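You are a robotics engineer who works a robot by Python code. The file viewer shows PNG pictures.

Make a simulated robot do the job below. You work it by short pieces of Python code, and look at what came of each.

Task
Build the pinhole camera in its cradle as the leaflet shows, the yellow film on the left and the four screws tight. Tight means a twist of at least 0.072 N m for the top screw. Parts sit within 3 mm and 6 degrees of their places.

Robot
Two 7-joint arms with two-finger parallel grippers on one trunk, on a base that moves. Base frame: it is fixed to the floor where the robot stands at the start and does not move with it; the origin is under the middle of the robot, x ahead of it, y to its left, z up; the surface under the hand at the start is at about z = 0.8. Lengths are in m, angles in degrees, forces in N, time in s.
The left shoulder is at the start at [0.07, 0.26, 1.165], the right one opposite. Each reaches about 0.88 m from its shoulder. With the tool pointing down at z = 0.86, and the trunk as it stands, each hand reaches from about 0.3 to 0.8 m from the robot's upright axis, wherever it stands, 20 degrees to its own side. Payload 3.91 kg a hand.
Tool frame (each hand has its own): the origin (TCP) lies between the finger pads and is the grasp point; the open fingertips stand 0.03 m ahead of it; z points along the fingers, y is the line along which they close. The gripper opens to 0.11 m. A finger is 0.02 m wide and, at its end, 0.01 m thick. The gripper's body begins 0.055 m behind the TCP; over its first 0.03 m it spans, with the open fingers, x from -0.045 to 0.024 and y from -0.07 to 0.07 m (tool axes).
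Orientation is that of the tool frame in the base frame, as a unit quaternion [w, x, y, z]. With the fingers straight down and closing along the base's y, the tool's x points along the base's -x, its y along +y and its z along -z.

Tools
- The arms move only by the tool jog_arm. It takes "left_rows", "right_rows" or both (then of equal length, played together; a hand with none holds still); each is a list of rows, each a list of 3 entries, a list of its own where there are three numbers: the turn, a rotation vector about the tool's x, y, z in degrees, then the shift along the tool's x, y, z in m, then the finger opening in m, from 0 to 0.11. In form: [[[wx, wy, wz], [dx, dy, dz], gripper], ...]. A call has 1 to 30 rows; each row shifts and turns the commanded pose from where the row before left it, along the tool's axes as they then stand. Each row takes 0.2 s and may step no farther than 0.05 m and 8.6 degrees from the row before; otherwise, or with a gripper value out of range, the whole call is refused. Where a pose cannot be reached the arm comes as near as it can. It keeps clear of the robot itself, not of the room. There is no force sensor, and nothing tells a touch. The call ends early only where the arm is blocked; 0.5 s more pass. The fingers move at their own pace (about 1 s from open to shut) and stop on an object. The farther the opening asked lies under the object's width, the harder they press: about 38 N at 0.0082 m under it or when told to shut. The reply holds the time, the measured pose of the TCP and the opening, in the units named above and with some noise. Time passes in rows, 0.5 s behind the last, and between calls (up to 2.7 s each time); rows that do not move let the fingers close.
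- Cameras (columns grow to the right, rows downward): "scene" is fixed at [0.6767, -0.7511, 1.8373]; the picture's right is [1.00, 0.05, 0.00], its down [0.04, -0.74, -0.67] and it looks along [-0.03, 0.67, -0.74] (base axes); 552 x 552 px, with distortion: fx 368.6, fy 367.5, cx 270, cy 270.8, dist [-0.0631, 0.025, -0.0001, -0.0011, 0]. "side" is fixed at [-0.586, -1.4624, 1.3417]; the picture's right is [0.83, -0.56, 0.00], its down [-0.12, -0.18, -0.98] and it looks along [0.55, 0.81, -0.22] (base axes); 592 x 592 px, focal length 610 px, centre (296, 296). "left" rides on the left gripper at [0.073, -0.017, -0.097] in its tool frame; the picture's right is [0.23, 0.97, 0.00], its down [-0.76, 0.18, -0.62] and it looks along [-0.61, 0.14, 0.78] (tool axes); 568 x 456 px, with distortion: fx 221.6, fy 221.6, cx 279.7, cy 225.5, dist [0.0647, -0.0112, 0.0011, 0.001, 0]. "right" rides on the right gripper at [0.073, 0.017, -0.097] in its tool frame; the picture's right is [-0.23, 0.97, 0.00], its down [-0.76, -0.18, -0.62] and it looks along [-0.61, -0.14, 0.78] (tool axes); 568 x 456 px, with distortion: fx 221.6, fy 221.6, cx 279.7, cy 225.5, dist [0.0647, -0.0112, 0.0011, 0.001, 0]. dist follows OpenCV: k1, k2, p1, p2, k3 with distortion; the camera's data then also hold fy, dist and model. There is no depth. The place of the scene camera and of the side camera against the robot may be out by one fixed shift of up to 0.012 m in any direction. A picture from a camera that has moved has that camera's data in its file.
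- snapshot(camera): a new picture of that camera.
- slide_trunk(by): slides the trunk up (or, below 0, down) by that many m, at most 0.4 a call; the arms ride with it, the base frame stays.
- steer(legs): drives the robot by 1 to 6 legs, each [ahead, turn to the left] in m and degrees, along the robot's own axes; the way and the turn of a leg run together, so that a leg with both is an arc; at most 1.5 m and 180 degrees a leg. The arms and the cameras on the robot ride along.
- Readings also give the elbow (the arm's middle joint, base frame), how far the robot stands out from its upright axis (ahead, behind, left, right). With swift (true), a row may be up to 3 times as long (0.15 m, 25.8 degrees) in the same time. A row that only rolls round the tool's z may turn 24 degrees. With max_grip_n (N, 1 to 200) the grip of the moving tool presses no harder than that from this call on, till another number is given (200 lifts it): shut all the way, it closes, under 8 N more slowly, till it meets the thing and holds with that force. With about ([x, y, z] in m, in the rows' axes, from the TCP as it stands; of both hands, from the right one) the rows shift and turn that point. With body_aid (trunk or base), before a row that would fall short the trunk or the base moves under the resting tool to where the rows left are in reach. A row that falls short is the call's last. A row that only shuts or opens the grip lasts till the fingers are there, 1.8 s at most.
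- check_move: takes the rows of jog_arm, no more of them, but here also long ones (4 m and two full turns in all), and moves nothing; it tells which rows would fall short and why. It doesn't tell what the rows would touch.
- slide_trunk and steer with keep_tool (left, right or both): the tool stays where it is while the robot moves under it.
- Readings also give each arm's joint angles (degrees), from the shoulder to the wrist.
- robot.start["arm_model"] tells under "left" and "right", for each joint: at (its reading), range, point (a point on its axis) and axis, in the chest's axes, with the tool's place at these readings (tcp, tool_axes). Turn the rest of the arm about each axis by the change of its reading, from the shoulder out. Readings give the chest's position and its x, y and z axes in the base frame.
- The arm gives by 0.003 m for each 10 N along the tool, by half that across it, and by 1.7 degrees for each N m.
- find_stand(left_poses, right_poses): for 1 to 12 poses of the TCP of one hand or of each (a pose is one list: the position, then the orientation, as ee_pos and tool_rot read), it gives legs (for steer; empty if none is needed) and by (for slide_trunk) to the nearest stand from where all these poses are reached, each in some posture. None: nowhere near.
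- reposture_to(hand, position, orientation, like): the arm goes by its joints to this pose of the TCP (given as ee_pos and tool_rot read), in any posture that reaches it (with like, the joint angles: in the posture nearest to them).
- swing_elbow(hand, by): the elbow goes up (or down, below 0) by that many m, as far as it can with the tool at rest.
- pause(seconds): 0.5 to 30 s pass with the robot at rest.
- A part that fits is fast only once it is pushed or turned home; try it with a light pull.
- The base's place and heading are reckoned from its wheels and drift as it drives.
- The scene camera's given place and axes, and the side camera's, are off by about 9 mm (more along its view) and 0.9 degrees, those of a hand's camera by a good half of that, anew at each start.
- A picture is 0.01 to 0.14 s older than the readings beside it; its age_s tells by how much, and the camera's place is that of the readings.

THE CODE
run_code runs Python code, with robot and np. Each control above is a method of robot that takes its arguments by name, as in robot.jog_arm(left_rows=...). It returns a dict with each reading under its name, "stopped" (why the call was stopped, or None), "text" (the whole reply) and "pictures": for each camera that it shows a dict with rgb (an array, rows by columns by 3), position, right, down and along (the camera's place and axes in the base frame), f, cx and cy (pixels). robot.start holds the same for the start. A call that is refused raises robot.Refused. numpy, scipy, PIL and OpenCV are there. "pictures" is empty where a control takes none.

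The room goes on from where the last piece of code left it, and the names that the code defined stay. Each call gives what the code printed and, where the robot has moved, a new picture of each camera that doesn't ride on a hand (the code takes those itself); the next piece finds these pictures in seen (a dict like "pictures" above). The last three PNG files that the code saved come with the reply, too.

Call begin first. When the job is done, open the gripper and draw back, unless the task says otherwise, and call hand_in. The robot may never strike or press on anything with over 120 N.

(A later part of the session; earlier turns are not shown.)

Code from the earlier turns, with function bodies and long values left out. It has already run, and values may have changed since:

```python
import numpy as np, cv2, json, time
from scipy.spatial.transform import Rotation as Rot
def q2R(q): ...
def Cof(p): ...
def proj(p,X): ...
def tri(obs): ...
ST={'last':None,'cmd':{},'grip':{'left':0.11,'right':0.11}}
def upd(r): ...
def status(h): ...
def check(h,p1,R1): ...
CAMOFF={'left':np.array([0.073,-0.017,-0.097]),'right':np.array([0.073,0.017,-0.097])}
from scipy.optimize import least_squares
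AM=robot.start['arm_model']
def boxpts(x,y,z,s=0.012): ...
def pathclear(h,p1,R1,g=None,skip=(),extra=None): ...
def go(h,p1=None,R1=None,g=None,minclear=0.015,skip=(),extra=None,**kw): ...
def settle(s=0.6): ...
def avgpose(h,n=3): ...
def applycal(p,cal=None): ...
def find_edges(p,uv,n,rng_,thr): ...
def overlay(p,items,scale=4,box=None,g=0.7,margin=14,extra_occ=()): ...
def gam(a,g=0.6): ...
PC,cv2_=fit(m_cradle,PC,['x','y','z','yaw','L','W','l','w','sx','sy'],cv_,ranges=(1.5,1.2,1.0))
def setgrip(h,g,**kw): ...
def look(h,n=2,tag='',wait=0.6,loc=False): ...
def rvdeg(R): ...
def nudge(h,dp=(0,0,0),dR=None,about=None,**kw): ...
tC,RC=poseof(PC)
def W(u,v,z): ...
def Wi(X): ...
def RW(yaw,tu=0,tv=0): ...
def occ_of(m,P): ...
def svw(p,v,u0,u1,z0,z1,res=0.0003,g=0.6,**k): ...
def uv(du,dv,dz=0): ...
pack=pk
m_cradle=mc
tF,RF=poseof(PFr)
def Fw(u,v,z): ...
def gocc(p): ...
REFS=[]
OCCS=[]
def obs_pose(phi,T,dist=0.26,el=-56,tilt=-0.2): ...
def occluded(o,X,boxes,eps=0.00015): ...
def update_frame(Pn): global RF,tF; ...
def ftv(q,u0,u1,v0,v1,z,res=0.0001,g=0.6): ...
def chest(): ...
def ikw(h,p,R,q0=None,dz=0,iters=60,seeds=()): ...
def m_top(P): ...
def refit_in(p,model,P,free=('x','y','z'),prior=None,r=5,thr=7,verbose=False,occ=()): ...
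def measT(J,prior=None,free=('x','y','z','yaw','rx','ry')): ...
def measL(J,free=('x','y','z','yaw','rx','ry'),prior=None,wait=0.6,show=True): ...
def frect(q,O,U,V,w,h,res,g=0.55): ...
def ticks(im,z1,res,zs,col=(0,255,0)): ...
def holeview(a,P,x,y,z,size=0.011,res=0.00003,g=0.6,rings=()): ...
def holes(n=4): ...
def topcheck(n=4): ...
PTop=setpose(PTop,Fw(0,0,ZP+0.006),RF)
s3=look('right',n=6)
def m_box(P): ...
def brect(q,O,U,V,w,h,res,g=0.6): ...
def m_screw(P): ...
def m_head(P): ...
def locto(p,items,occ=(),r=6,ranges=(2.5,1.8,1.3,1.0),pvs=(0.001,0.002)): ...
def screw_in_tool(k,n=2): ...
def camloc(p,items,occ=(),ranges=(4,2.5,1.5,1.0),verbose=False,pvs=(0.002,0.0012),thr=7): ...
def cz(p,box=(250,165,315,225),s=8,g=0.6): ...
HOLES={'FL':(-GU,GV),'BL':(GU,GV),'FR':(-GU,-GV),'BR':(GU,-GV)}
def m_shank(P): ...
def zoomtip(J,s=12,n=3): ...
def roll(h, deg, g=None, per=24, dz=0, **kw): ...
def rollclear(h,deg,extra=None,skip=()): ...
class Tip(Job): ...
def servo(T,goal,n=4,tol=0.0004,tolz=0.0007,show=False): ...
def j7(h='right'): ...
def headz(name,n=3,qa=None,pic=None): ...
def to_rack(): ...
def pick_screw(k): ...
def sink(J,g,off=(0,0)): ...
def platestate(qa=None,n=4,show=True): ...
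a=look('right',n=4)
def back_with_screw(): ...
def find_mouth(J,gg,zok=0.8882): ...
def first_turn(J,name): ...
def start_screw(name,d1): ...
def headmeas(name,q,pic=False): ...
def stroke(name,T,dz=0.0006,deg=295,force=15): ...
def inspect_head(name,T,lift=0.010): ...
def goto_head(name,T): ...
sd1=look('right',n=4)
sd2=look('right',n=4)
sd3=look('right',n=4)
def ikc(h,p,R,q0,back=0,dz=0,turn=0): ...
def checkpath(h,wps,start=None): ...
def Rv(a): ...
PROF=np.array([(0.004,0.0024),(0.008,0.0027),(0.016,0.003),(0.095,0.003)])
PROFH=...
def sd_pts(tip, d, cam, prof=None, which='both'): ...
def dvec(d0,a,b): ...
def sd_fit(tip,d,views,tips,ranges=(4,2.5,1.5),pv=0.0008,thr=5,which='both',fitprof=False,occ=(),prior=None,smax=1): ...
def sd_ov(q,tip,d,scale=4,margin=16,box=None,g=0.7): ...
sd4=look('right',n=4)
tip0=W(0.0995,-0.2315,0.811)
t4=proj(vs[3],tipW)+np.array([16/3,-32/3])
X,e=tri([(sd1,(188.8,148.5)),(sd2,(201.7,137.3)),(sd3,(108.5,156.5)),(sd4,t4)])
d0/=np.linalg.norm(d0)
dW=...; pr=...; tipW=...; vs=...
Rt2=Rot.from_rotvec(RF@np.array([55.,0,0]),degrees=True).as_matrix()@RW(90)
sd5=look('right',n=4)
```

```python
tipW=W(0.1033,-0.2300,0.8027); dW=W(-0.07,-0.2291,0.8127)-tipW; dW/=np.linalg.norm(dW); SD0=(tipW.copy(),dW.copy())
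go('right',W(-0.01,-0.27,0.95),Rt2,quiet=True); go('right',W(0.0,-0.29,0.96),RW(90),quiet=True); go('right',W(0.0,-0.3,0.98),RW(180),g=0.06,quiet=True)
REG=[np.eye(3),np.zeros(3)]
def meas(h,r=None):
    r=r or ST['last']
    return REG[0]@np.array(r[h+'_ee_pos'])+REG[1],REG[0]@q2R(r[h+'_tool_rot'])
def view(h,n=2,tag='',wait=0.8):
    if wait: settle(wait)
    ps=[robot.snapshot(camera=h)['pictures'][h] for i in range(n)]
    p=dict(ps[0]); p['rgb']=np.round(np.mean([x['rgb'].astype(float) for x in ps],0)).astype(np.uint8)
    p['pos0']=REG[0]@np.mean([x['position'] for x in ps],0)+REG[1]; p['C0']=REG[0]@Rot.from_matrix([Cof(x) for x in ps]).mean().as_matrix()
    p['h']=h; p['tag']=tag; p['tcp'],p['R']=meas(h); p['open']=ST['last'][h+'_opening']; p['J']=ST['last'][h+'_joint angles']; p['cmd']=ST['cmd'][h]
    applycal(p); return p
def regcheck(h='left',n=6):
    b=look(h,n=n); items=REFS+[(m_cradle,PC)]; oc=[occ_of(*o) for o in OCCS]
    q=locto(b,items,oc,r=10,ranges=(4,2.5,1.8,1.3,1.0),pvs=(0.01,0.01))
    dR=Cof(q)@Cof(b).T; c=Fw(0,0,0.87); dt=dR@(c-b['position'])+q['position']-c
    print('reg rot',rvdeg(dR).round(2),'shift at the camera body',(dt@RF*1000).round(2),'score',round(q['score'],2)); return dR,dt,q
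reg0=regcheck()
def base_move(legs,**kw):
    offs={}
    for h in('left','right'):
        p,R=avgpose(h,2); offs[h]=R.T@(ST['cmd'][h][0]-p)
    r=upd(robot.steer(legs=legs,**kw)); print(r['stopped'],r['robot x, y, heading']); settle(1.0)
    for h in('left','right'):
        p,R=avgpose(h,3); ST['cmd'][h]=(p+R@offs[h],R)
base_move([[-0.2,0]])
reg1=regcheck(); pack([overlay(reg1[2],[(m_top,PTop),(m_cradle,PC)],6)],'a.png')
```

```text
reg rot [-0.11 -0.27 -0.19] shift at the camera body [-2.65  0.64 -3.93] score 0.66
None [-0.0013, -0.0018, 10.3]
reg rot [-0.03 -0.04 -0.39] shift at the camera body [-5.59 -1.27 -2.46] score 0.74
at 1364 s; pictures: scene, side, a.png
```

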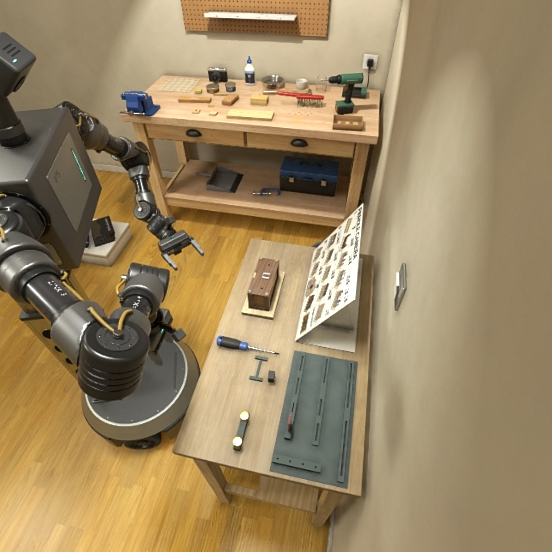

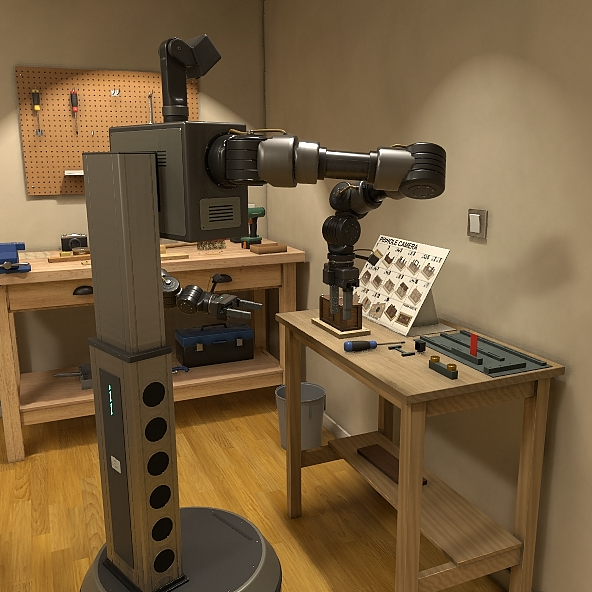

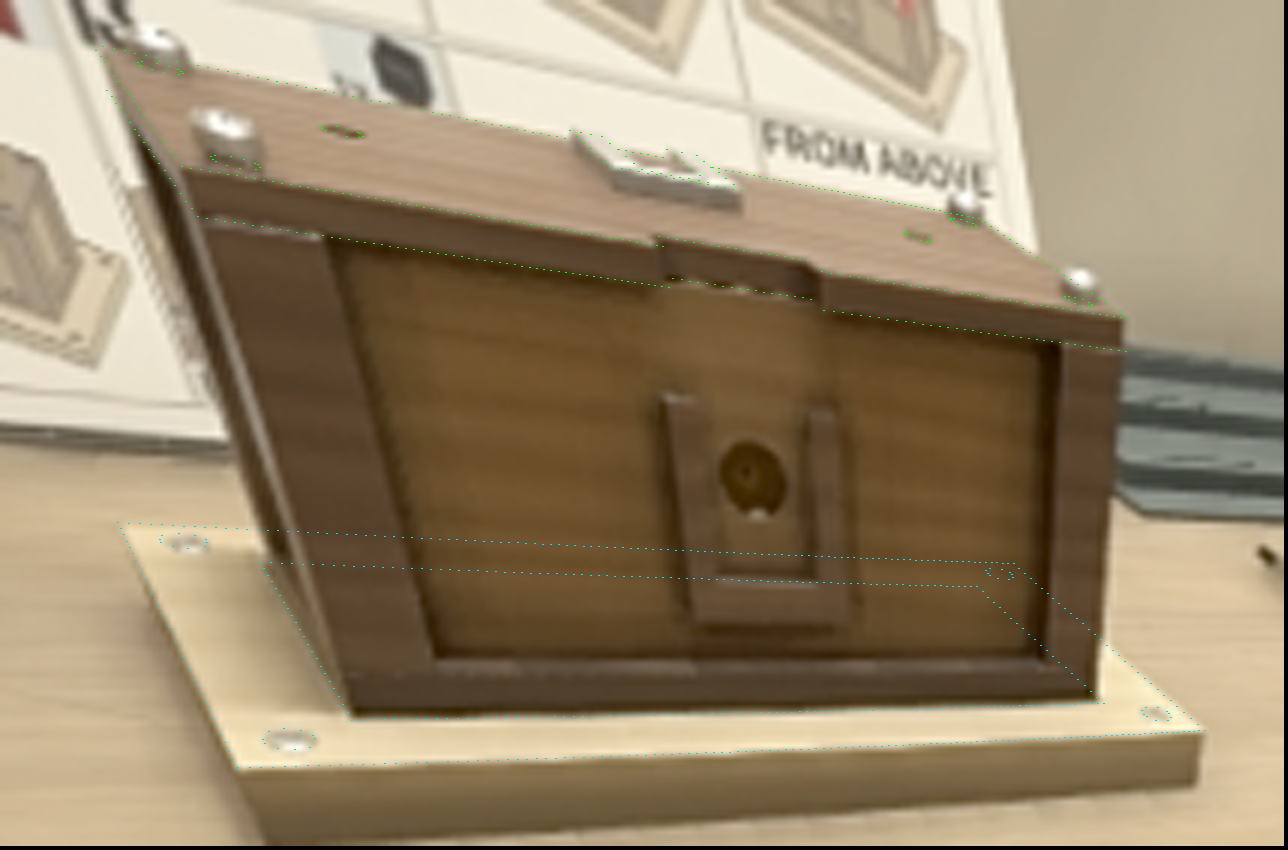

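```python
zt=-dW; yt=np.cross(zt,[0,0,1.]); yt/=np.linalg.norm(yt); RHs=np.c_[np.cross(yt,zt),yt,zt]; print(RHs.T@RC)
LTIP=0.181
pg=tipW+dW*LTIP; print(Wi(pg))
WPS=[(W(0.0,-0.3,0.98),RW(180)),(W(0.1,-0.45,1.1),Rv(-45)@RW(180)),(W(0.15,-0.45,1.15),RHs),(pg+[0,0,0.12]-uv(0.01,0),RHs),(pg,RHs)]
print(checkpath('right',WPS))
for p_,R_ in WPS[:4]:
    go('right',p_,R_,quiet=True); print(ST['last']['right_joint angles'],ST['last']['right_elbow'])
status('right'); a=look('right',n=4)
pack([gam(a['rgb']),sd_ov(a,tipW,dW,3,margin=30)],'a.png')
```

```text
[[ 0.0576 -0.0003  0.9983]
 [-0.0052 -1.      0.    ]
 [ 0.9983 -0.0052 -0.0576]]
[-0.0774 -0.2291  0.8131]
right hand would fall short: row 8, 9 (row 8: joint 5, 7 at its end (1 is at the shoulder); short by 0.055 m and 0.0 degrees; another posture of the arm reaches the last pose; with body_aid the robot looks for a place from which the rows are in reach)
[89.1, 41.9, -109.7, 98.3, -70.1, -3.5, -13.2] [0.4515, -0.4161, 1.3309]
[100.0, 71.4, -111.7, 115.2, -52.5, -41.3, -36.4] [0.3215, -0.5625, 1.3564]
[76.7, 68.7, -120.3, 110.1, 60.3, -54.6, -117.1] [0.3295, -0.5544, 1.2869]
Traceback (most recent call last):
  File "code173", line 7, in <module>
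    go('right',p_,R_,quiet=True); print(ST['last']['right_joint angles'],ST['last']['right_elbow'])
    ~~^^^^^^^^^^^^^^^^^^^^^^^^^^
RuntimeError: right hand would fall short: row 5, 6, 7, 8, 9 (row 5: joint 5, 7 at its end (1 is at the shoulder); short by 0.023 m and 0.0 degrees; another posture of the arm reaches the last pose; with body_aid the robot looks for a place from which the rows are in reach)
at 1369 s; pictures: scene, side
```

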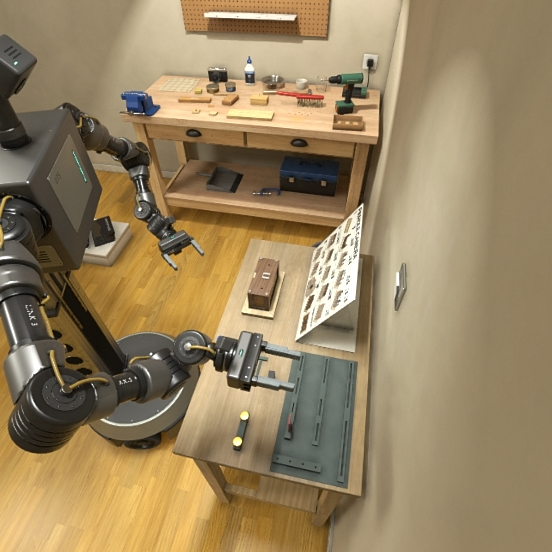

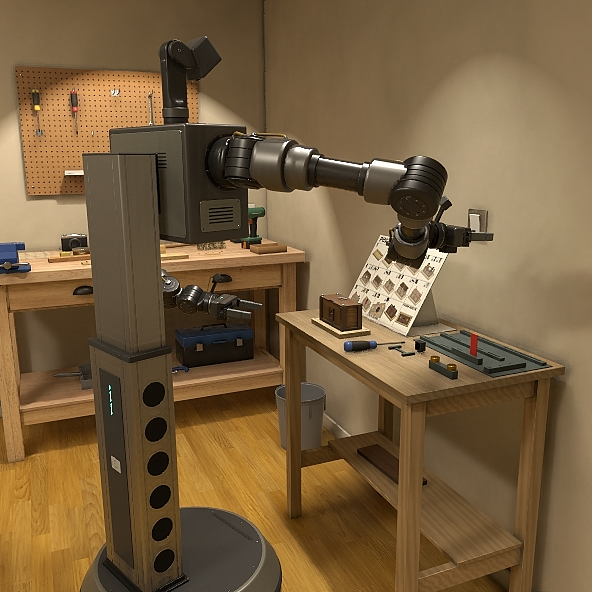

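```python
r=upd(robot.swing_elbow(hand='right',by=-0.28)); print(r['stopped'],r['right_joint angles'],r['right_elbow']); status('right')
print(checkpath('right',WPS[3:]))
```

```text
None [8.0, 30.3, 6.7, 112.6, 8.1, -42.6, -156.3] [0.2232, -0.4231, 1.0203]
right t 1372.2 pos [ 0.6794 -0.4006  1.1507] err mm [4.  2.3 0.7] rot err [-0.13  0.13 -0.05] open 0.0602 J [8.0, 30.3, 6.7, 112.6, 8.1, -42.6, -156.3] stop None
right hand would fall short: row 2, 3 (row 2: joint 5, 7 at its end (1 is at the shoulder); short by 0.066 m and 0.0 degrees; another posture of the arm reaches the last pose; with body_aid the robot looks for a place from which the rows are in reach)
at 1372 s; pictures: scene, side
```

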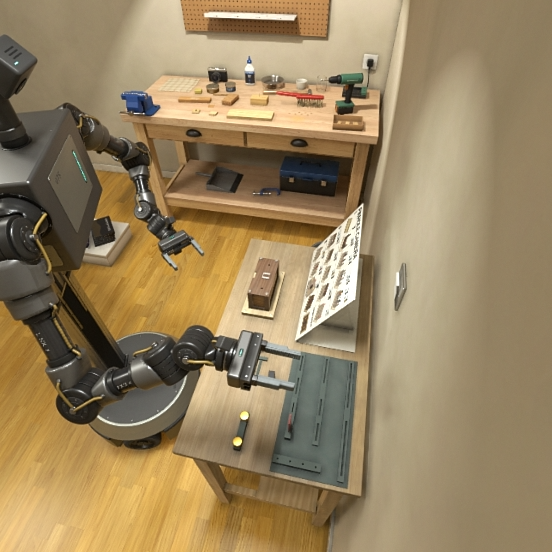

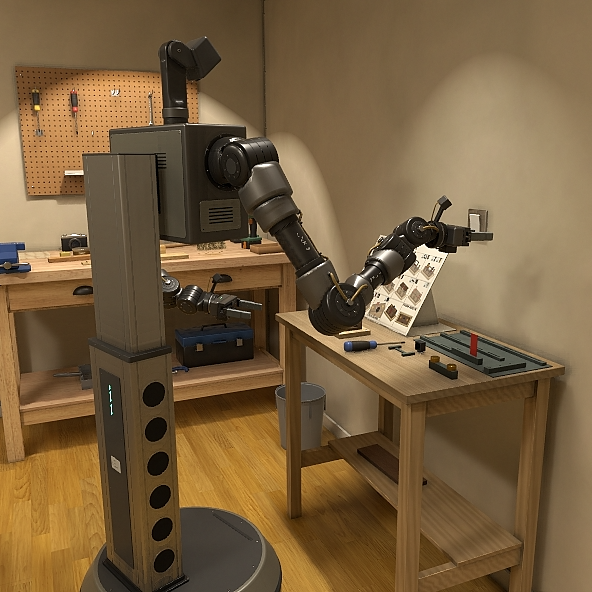

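```python
cp=np.array(ST['last']['chest position']); CA=np.array(ST['last']['chest axes']).T; print(cp)
rg=np.array(AM['right']['range'])
def margin(p,R,dz=0,seeds=([8,30,7,112,8,-42,-156],[-9,2,-46,69,71,15,-155],[30,40,-60,100,60,-20,-140])):
    best=(-1,None)
    for s in seeds:
        q,e,pts,c,A=ikc('right',p,R,s,0,dz); m=np.min(np.minimum(q-rg[:,0],rg[:,1]-q))
        if e<1e-3 and q[6]<0 and m>best[0]: best=(m,q)
    return best
for dz in(0,0.07):
  for v in(-0.23,-0.35,-0.45):
    print('dz',dz,'v',v)
    for z in(1.1,1.0,0.93,0.87,0.815):
        print('  z',z,[round(margin(W(u,v,z),RHs,dz)[0]) for u in(-0.08,0.0,0.08,0.15)])
```

```text
[-0.0031 -0.001   1.3373]
dz 0 v -0.23
  z 1.1 [-1, -1, -1, 7]
  z 1.0 [-1, -1, 2, 15]
  z 0.93 [-1, 2, 14, 19]
  z 0.87 [4, 14, 16, 23]
  z 0.815 [14, 15, 19, 17]
dz 0 v -0.35
  z 1.1 [-1, -1, 2, 22]
  z 1.0 [-1, 2, 14, 25]
  z 0.93 [2, 11, 21, 27]
  z 0.87 [13, 20, 23, 28]
  z 0.815 [19, 20, 24, 31]
dz 0 v -0.45
  z 1.1 [-1, 6, 24, 36]
  z 1.0 [7, 16, 28, 36]
  z 0.93 [16, 23, 30, 35]
  z 0.87 [24, 26, 30, 35]
  z 0.815 [24, 26, 30, 36]
dz 0.07 v -0.23
  z 1.1 [-1, -1, -1, 13]
  z 1.0 [-1, 2, 14, 19]
  z 0.93 [7, 14, 16, 24]
  z 0.87 [14, 15, 20, 14]
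  z 0.815 [15, 17, 2, -1]
dz 0.07 v -0.35
  z 1.1 [-1, -1, 9, 24]
  z 1.0 [2, 11, 21, 27]
  z 0.93 [14, 20, 23, 29]
  z 0.87 [19, 21, 25, 25]
  z 0.815 [19, 22, 19, -1]
dz 0.07 v -0.45
  z 1.1 [3, 13, 26, 37]
  z 1.0 [16, 23, 30, 35]
  z 0.93 [24, 26, 30, 35]
  z 0.87 [24, 26, 30, 28]
  z 0.815 [24, 27, 21, -1]
at 1372 s; pictures: none, as the robot has not moved
```

```python
def trunk_move(by):
    offs={}
    for h in('left','right'):
        p,R=avgpose(h,2); offs[h]=ST['cmd'][h][0]-p
    r=upd(robot.slide_trunk(by=by)); print(r['stopped'],r['chest position']); settle(0.8)
    for h in('left','right'):
        p,R=avgpose(h,3); ST['cmd'][h]=(p+offs[h],R)
trunk_move(0.06)
WP2=[(W(0.09,-0.43,1.0),RHs),(W(0.0,-0.34,0.94),RHs),(pg+[0,0,0.075]-uv(0.005,0),RHs)]
print(checkpath('right',WP2+[(pg,RHs)]))
for p_,R_ in WP2:
    go('right',p_,R_,quiet=True,step=0.03); print(ST['last']['right_joint angles'],ST['last']['right_elbow'],ST['last']['chest position'])
status('right'); a=look('right',n=4)
pack([gam(a['rgb']),sd_ov(a,tipW,dW,4,margin=30)],'a.png')
```

```text
None [-0.0042, -0.002, 1.396]
every row is in reach
[-5.5, 17.9, 1.3, 94.7, 19.4, -9.0, -163.0] [0.1302, -0.3589, 1.0369] [-0.0042, -0.0023, 1.3989]
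[-10.8, 8.8, -12.0, 93.5, 33.7, 0.6, -170.0] [0.0793, -0.3044, 1.0242] [-0.0039, -0.0021, 1.3973]
[-10.4, -1.8, -27.0, 80.6, 49.1, 13.3, -171.0] [0.0667, -0.2258, 1.0214] [-0.0036, -0.0017, 1.3981]
right t 1384.6 pos [ 0.4897 -0.1421  0.888 ] err mm [ 3.9  2.3 -0.1] rot err [-0.15 -0.03 -0.05] open 0.0602 J [-10.4, -1.8, -27.0, 80.6, 49.1, 13.3, -171.0] stop None
at 1385 s; pictures: scene, side, a.png
```

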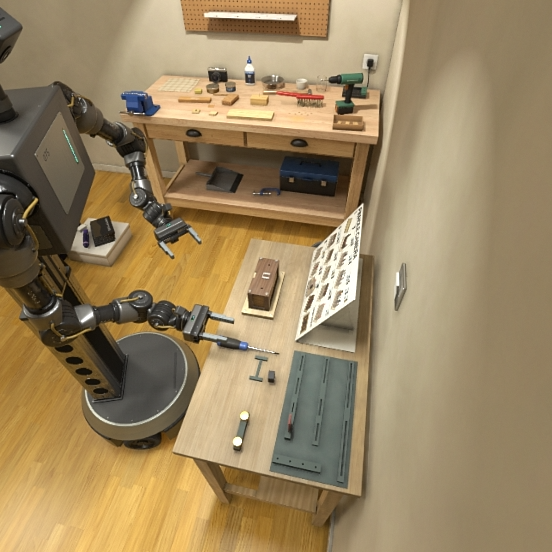

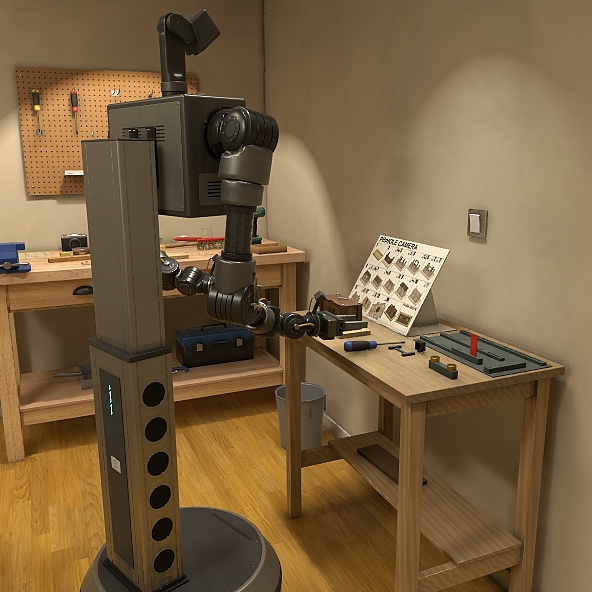

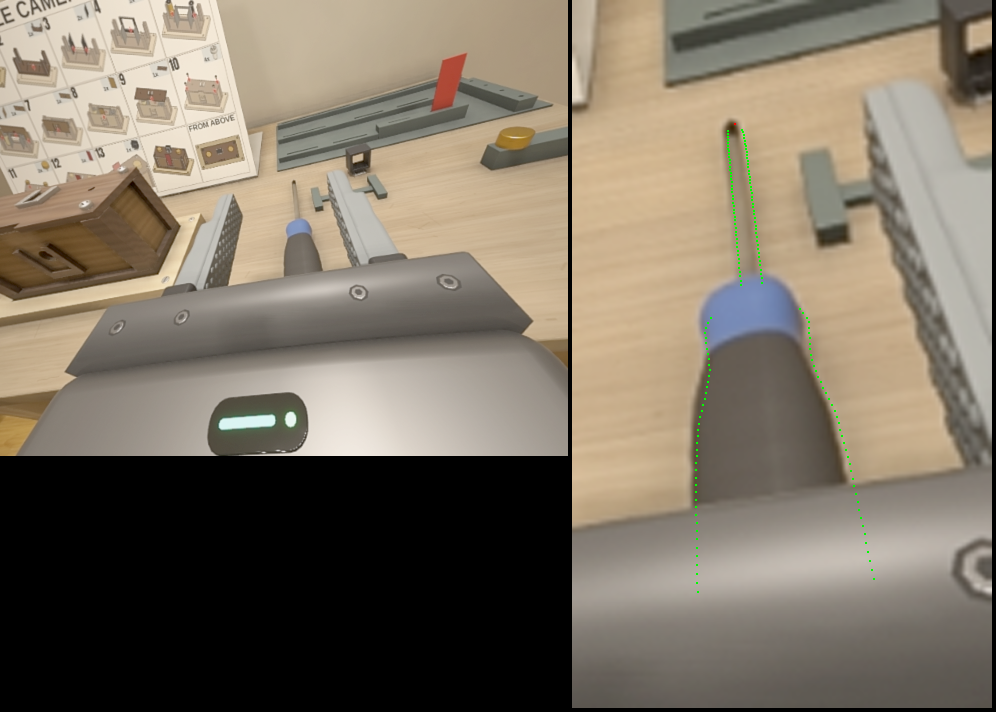

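```python
ST['cmd']['right']=avgpose('right',4)
def locH(n=3,show=True):
    a=look('right',n=n); items=REFS+[(m_cradle,PC)]; oc=[occ_of(*o) for o in OCCS]
    q=locto(a,items,oc,r=8,ranges=(3,2,1.5,1.0),pvs=(0.003,0.004))
    if show: print('tcp W',(Wi(q['tcp'])*1000).round(1),'vis-cmd',((q['tcp']-ST['cmd']['right'][0])@RC*1000).round(1),'rot',(rvdeg(q['R']@a['R'].T)@RC).round(2),'score',round(q['score'],2),q['npts'],'J7',j7())
    return a,q
def darktip(q,guess,d,r=5):
    # end of the dark bit along the shaft's direction in the picture
    u0=proj(q,guess); t=u0-proj(q,guess+d*0.01); t/=np.linalg.norm(t); n=np.array([-t[1],t[0]])
    I=q['rgb'].astype(np.float32).mean(2); s=np.arange(-r-3,r+.01,0.2); w=np.arange(-r,r+.01,0.2)
    Pp=u0+s[:,None,None]*t+w[None,:,None]*n; Vv=cv2.remap(I,Pp[...,0].astype(np.float32),Pp[...,1].astype(np.float32),cv2.INTER_CUBIC)
    bg=np.median(Vv[-8:]); lo=Vv.min(); M=np.clip((bg-Vv)/(bg-lo),0,1); prof=M.max(1); i=np.where(prof>0.5)[0].max()
    rows=M[max(0,i-12):i-1]; wc=((rows**2)*w).sum()/(rows**2).sum()
    return u0+t*(s[i]+0.2)+n*wc
a,q=locH()
tp=darktip(q,tipW,dW); print(tp,proj(q,tipW))
t1,d1_,_,_=sd_fit(tipW,dW,[q],[tp],pv=1e-5,prior=lambda t,d:np.r_[(t[2]-tipW[2])/0.0003,(d[2]-dW[2])/0.002]); print(Wi(t1),d1_@RC)
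pack([overlay(q,[(m_top,PTop),(m_cradle,PC)],3),sd_ov(q,t1,d1_,4,margin=30)],'a.png')
```

```text
tcp W [ -81.8 -230.3  885.6] vis-cmd [-2.9 -4.3 -2.4] rot [-0.13 -0.19 -0.21] score 0.61 631 J7 -171.0
[293.1652 179.6627] [290.894  179.6633]
n [128] med 0.29
[ 0.1019 -0.2333  0.8028] [-0.9983  0.009   0.0579]
at 1388 s; pictures: scene, side, a.png
```

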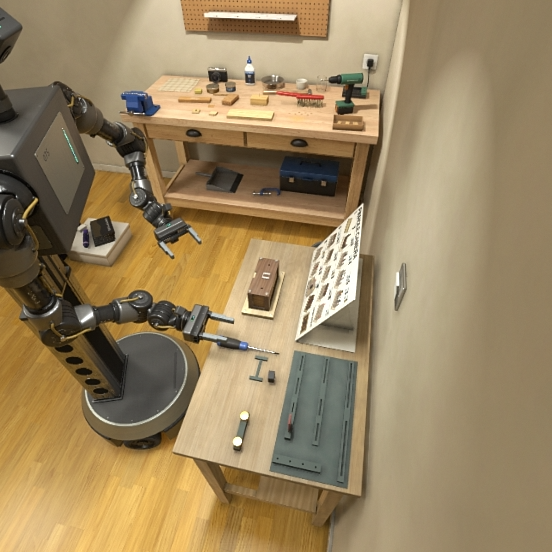

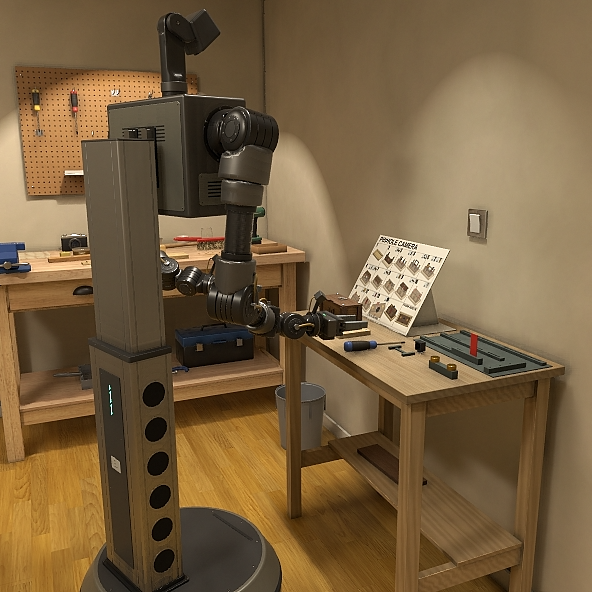

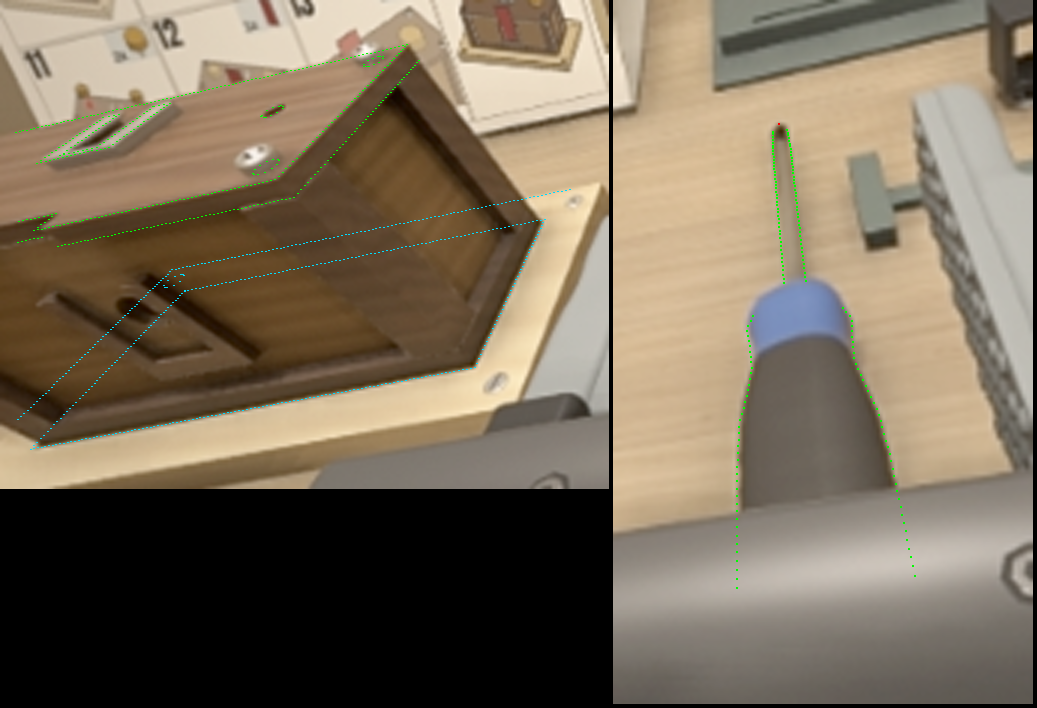

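```python
tipV,dV=t1,d1_
def sd_in_tool(q,t,d,name=''):
    tt=q['R'].T@(t-q['tcp']); dd=q['R'].T@d; at0=tt-dd*tt[2]/dd[2]
    print(name,'tip in tool',(tt*1000).round(1),'axis at TCP',(at0*1000).round(1)[:2],'lean x,y deg',np.degrees(dd[:2]/dd[2]).round(2)); return tt,dd,at0
goalp=tipV+dV*LTIP+[0,0,0.001]
nudge('right',goalp+[0,0,0.022]-uv(0.002,0)-q['tcp'],step=0.012)
a,q=locH(); tp=darktip(q,tipV,dV); t1,d1_,_,_=sd_fit(tipV,dV,[q],[tp],pv=1e-5,prior=lambda t,d:np.r_[(t[2]-tipW[2])/0.0003,(d[2]-dW[2])/0.002]); print(Wi(t1),d1_@RC); sd_in_tool(q,t1,d1_)
qh1=q
nudge('right',t1+d1_*LTIP+[0,0,0.005]-q['tcp'],step=0.006)
a,q=locH(); tp2=darktip(q,t1,d1_); t1,d1_,_,_=sd_fit(t1,d1_,[q],[tp2],pv=1e-5,prior=lambda t,d:np.r_[(t[2]-tipW[2])/0.0003,(d[2]-dW[2])/0.002]); print(Wi(t1),d1_@RC); sd_in_tool(q,t1,d1_)
b=look('left',n=3,wait=0)
pack([gam(a['rgb']),gam(b['rgb']),sd_ov(q,t1,d1_,4,margin=30)],'a.png')
```

```text
tcp W [ -79.5 -231.9  835.4] vis-cmd [-1.6 -4.6 -3.2] rot [-0.1  -0.03 -0.05] score 0.63 667 J7 -161.8
n [166] med 0.3
[ 0.1014 -0.2333  0.8027] [-0.9983  0.0098  0.0569]
 tip in tool [-22.   -0.2 182.5] axis at TCP [-22.4  -0.5] lean x,y deg [0.11 0.12]
tcp W [ -78.5 -231.8  817.6] vis-cmd [-0.8 -4.9 -3.6] rot [-0.1   0.   -0.02] score 0.64 627 J7 -159.0
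n [163] med 0.3
[ 0.1015 -0.2333  0.8027] [-0.9983  0.0086  0.0568]
 tip in tool [ -4.1   0.3 180.6] axis at TCP [-4.7 -0.1] lean x,y deg [0.17 0.13]
at 1392 s; pictures: scene, side, a.png
```

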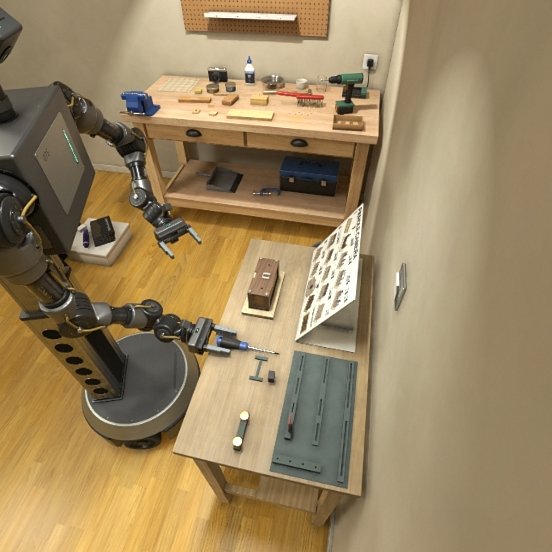

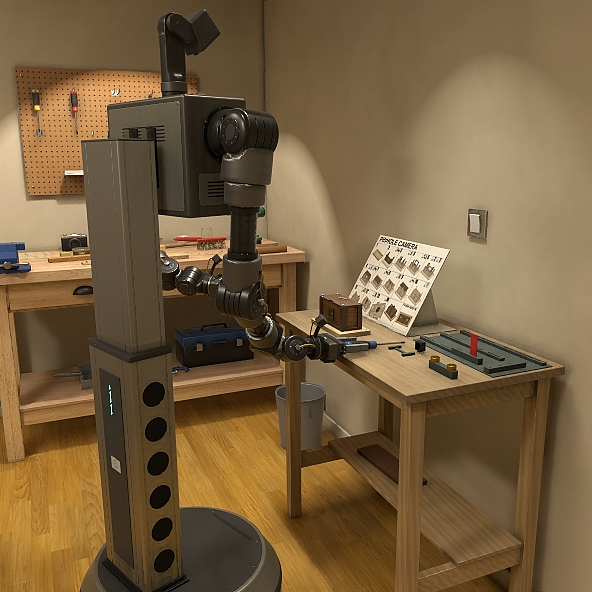

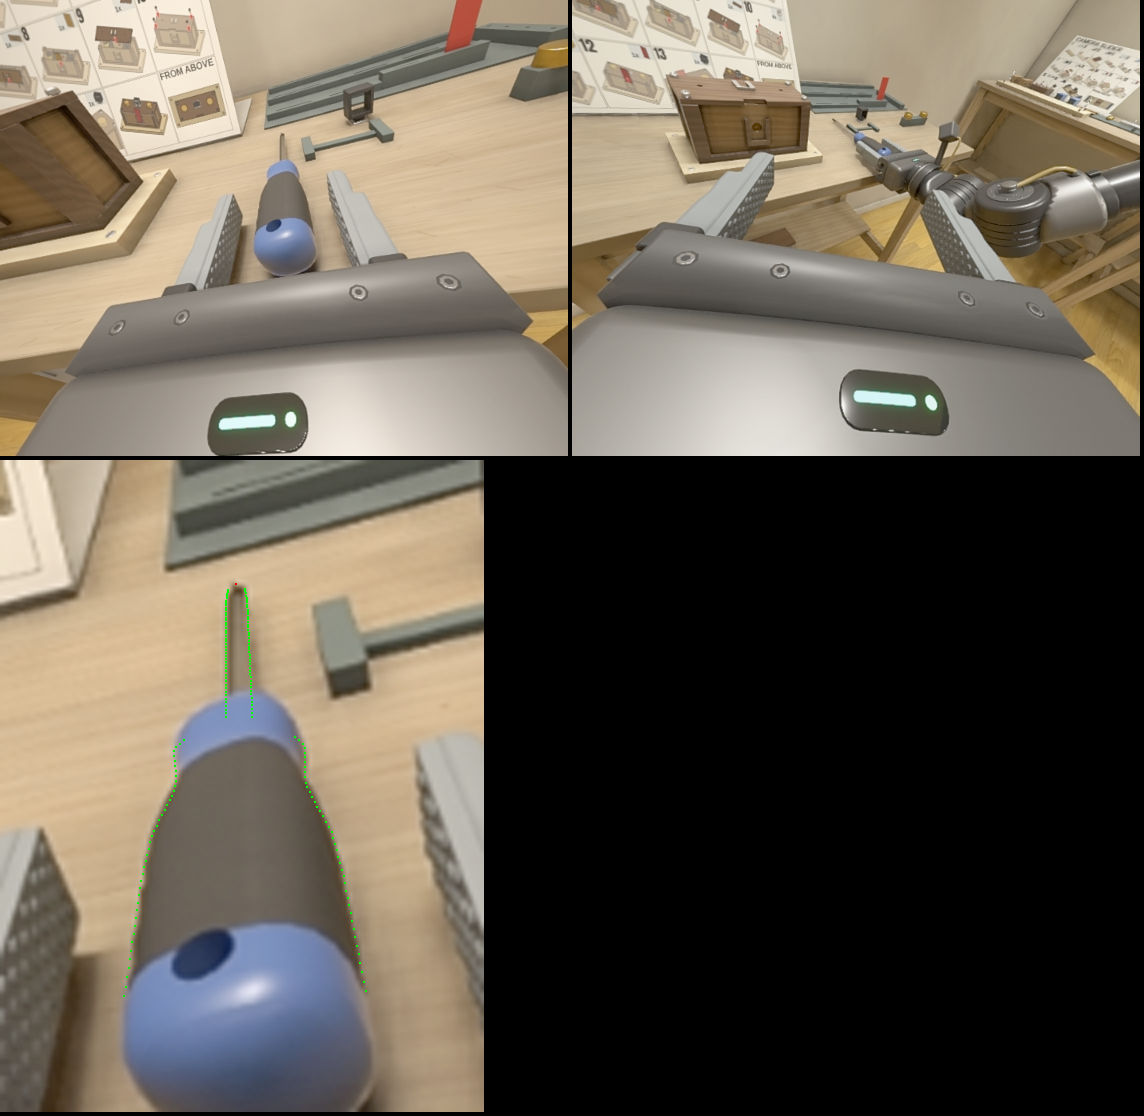

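```python
nudge('right',q['R']@np.array([-0.0040,0.0001,0]),step=0.002)
a,q=locH(); tp2=darktip(q,t1,d1_); t1,d1_,_,_=sd_fit(t1,d1_,[q],[tp2],pv=1e-5,prior=lambda t,d:np.r_[(t[2]-tipW[2])/0.0003,(d[2]-dW[2])/0.002]); tt,dd,at0=sd_in_tool(q,t1,d1_)
aPre=a; SDV=(t1.copy(),d1_.copy())
setgrip('right',0.04); o=setgrip('right',0.0,max_grip_n=38); print('opening',o)
a,q=locH(); tp2=darktip(q,t1,d1_); t2,d2_,_,_=sd_fit(t1,d1_,[q],[tp2],pv=1e-5,prior=lambda t,d:np.r_[(t[2]-tipW[2])/0.0003,(d[2]-dW[2])/0.002]); tt,dd,at0=sd_in_tool(q,t2,d2_)
PICK=dict(tcp=q['tcp'].copy(),R=q['R'].copy(),cmd=ST['cmd']['right'],img=a)
nudge('right',(0,0,0.015),step=0.004); a2,q2=locH(); print(a2['open'])
pack([cz(x,(225,115,345,285),4,0.7) for x in (aPre,a,a2)],'a.png')
```

```text
tcp W [ -79.3 -232.   814. ] vis-cmd [-1.3 -5.  -3.2] rot [-0.12  0.13 -0.04] score 0.65 616 J7 -158.5
n [159] med 0.32
 tip in tool [ -0.2   0.4 180.1] axis at TCP [-0.9 -0.2] lean x,y deg [0.21 0.2 ]
opening 0.0331
tcp W [ -79.2 -231.4  813.7] vis-cmd [-1.2 -4.4 -3.5] rot [ 0.06 -0.04  0.03] score 0.66 619 J7 -158.3
n [136] med 0.36
 tip in tool [ -0.5   1.2 180. ] axis at TCP [ 0.2 -0.1] lean x,y deg [-0.24  0.42]
tcp W [ -79.3 -232.7  828.9] vis-cmd [-1.4 -5.7 -3.4] rot [ 0.08  0.09 -0.05] score 0.62 654 J7 -160.7
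0.0328
at 1398 s; pictures: scene, side, a.png
```

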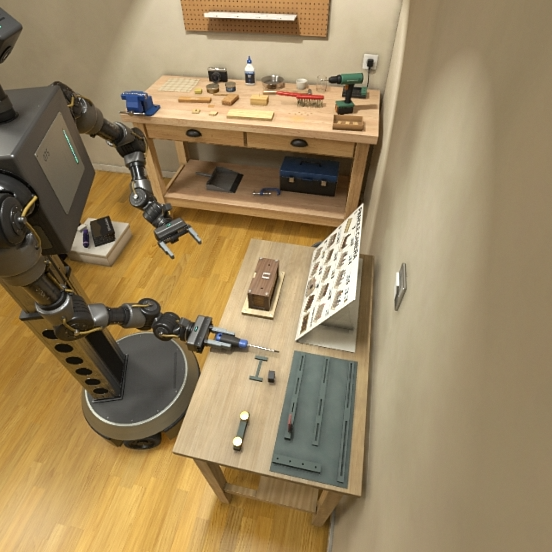

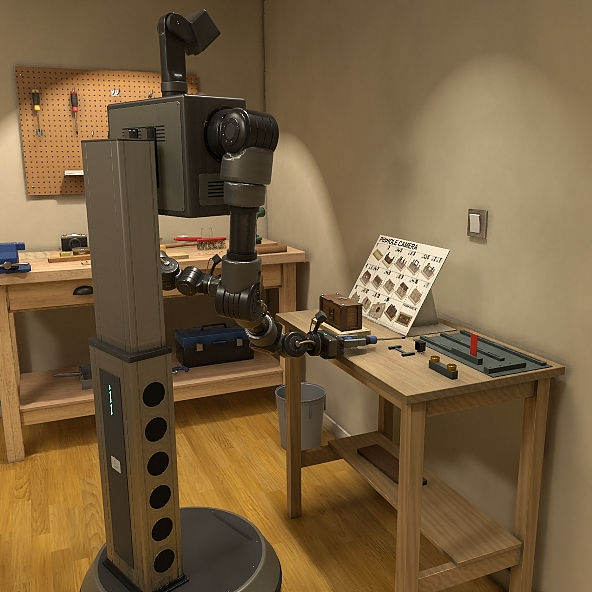

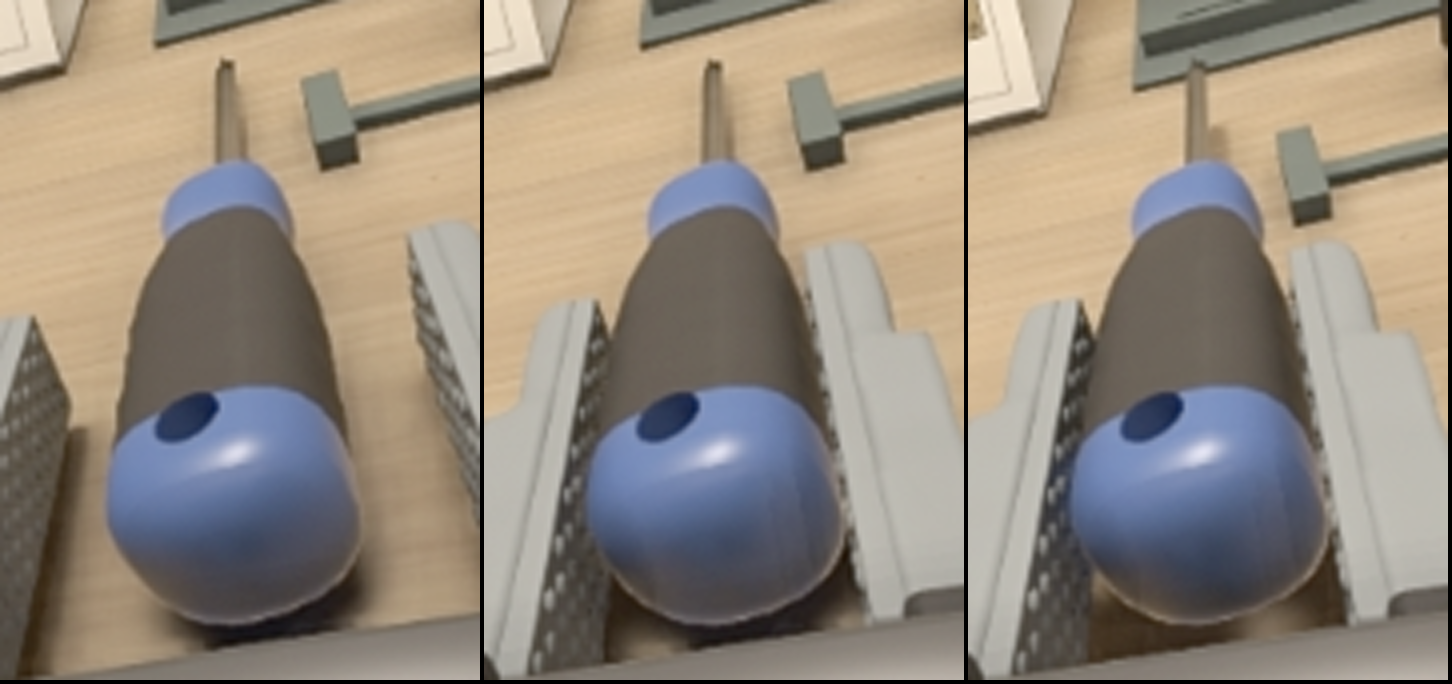

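```python
cp=np.array(ST['last']['chest position']); CA=np.array(ST['last']['chest axes']).T
TIPT=np.array([-0.0005,0.0012,0.180])
for fw in(0.08,0.12,0.16,0.2):
    out=[]
    for k,gv in HOLES.items():
        q,e,pts,c,A=ikc('right',Fw(gv[0],gv[1],0.897+0.18),RW(200),[90,5,-110,100,-65,-5,0],-fw,0.02)
        out.append((k,round(e,4),int(np.min(np.minimum(q-rg[:,0],rg[:,1]-q)[:6])),q[:6].round().astype(int).tolist()))
    print(fw); [print('  ',o) for o in out]
exS=np.vstack([boxpts((-0.003,0.003),(-0.003,0.003),(0.07,0.181),0.008),boxpts((-0.017,0.017),(-0.017,0.017),(0.03,0.08),0.012)])
WP3=[(pg+[0,0,0.075]-uv(0.005,0),RHs),(W(0.0,-0.34,0.94),RHs),(W(0.09,-0.43,1.0),RHs),(W(0.13,-0.45,1.2),RHs)]
print(checkpath('right',WP3))
```

```text
0.08
   ('FL', np.float64(0.0), 12, [92, -10, -113, 68, -69, 11])
   ('BL', np.float64(0.0), 10, [91, -12, -115, 52, -70, 16])
   ('FR', np.float64(0.0), 17, [95, 13, -114, 103, -66, 0])
   ('BR', np.float64(0.0), 16, [94, 14, -114, 91, -67, 4])
0.12
   ('FL', np.float64(0.0), 14, [93, -8, -113, 80, -68, 7])
   ('BL', np.float64(0.0), 15, [92, -8, -113, 68, -69, 11])
   ('FR', np.float64(0.0), 17, [95, 13, -115, 111, -66, -4])
   ('BR', np.float64(0.0), 17, [95, 15, -114, 101, -67, 0])
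0.16
   ('FL', np.float64(0.0), 15, [94, -8, -113, 90, -67, 4])
   ('BL', np.float64(0.0), 16, [93, -6, -113, 80, -68, 7])
   ('FR', np.float64(0.0), 17, [95, 12, -115, 120, -66, -7])
   ('BR', np.float64(0.0), 17, [95, 16, -115, 110, -67, -3])
0.2
   ('FL', np.float64(0.0), 14, [95, -8, -112, 98, -66, 1])
   ('BL', np.float64(0.0), 17, [94, -5, -113, 90, -67, 4])
   ('FR', np.float64(0.0), 16, [96, 10, -116, 127, -66, -11])
   ('BR', np.float64(0.0), 17, [95, 16, -115, 119, -66, -7])
every row is in reach
at 1398 s; pictures: scene, side
```

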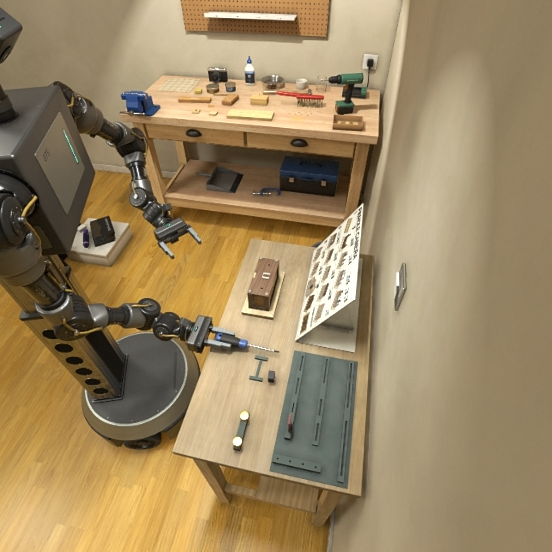

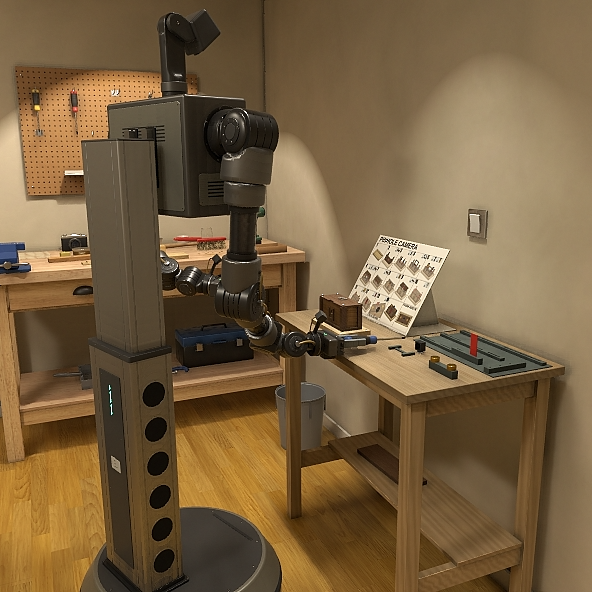

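```python
p0=ST['cmd']['right'][0]
go('right',p0+[0,0,0.06],quiet=True,step=0.02,minclear=-1)
for p_,R_ in WP3[1:]:
    go('right',p_,R_,quiet=True,step=0.03,extra=exS)
r=upd(robot.swing_elbow(hand='right',by=0.28)); print(r['stopped'],r['right_joint angles'],r['right_elbow']); status('right')
WP4=[(W(0.08,-0.42,1.17),Rv(-45)@RW(180)),(W(-0.05,-0.3,1.14),RW(180))]
print(checkpath('right',WP4))
```

```text
None [83.3, 65.9, -136.8, 112.1, 75.2, -55.3, -121.6] [0.3404, -0.5439, 1.3559]
right t 1406.7 pos [ 0.6575 -0.4023  1.1983] err mm [ 1.8 -2.9 -1.7] rot err [-0.06 -0.04  0.03] open 0.0328 J [83.3, 65.9, -136.8, 112.1, 75.2, -55.3, -121.6] stop None
every row is in reach
at 1407 s; pictures: scene, side
```

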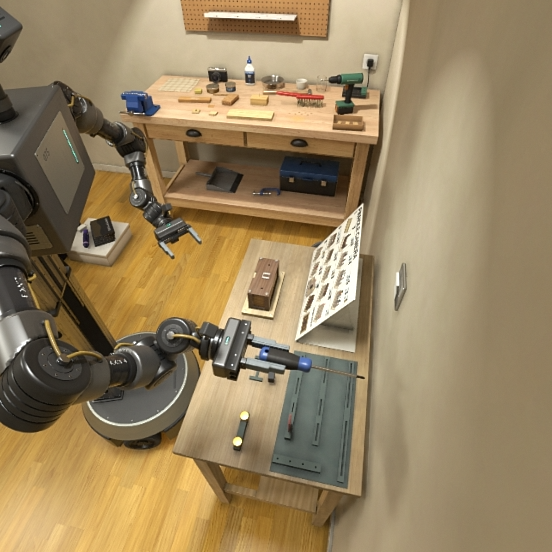

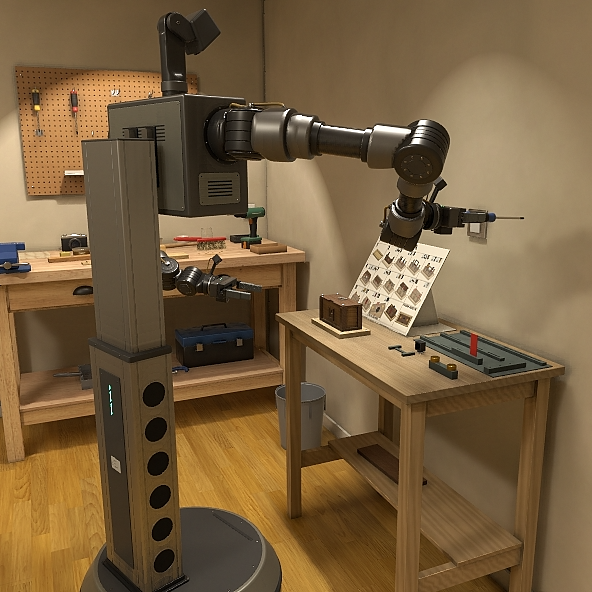

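```python
for p_,R_ in WP4: go('right',p_,R_,quiet=True,extra=exS)
go('right',W(-0.14,-0.28,1.14),RW(180),quiet=True,extra=exS); status('right')
base_move([[0.18,0]])
print(Wi(ST['cmd']['right'][0]),Wi(ST['cmd']['left'][0]))
pp,RR=obs_pose(52,Fw(0,0.04,0.895),0.22,-86); print(Wi(pp),Wi(pp+RR@CAMOFF['left']),pathclear('left',pp,RR))
go('left',pp,RR,quiet=True,step=0.03,minclear=0.012); status('left')
reg2=regcheck(); pack([gam(reg2[2]['rgb']),overlay(reg2[2],[(m_top,PTop),(m_cradle,PC)],4)],'a.png')
```

```text
right t 1411.6 pos [ 0.4201 -0.1882  1.1416] err mm [ 0.  -3.9  1.6] rot err [ 0.09 -0.24 -0.13] open 0.0328 J [107.7, 40.3, -114.1, 137.0, -71.7, 0.2, 24.6] stop None
None [0.1763, 0.0318, 10.3]
[ 0.0295 -0.2156  1.1375] [-0.1317  0.1118  0.9445]
[-0.1     0.1079  0.8735] [-0.1618  0.1778  0.953 ] (0.03240189430302766, 'table')
left t 1420.8 pos [0.5275 0.1888 0.8736] err mm [-0.6 -1.6  0.1] rot err [-0.26 -0.15 -0.07] open 0.0998 J [19.5, 35.0, -94.0, 82.4, 34.9, 23.6, -141.6] stop None
reg rot [-0.04 -0.15 -0.26] shift at the camera body [-1.46 -0.79 -3.02] score 0.64
at 1421 s; pictures: scene, side, a.png
```

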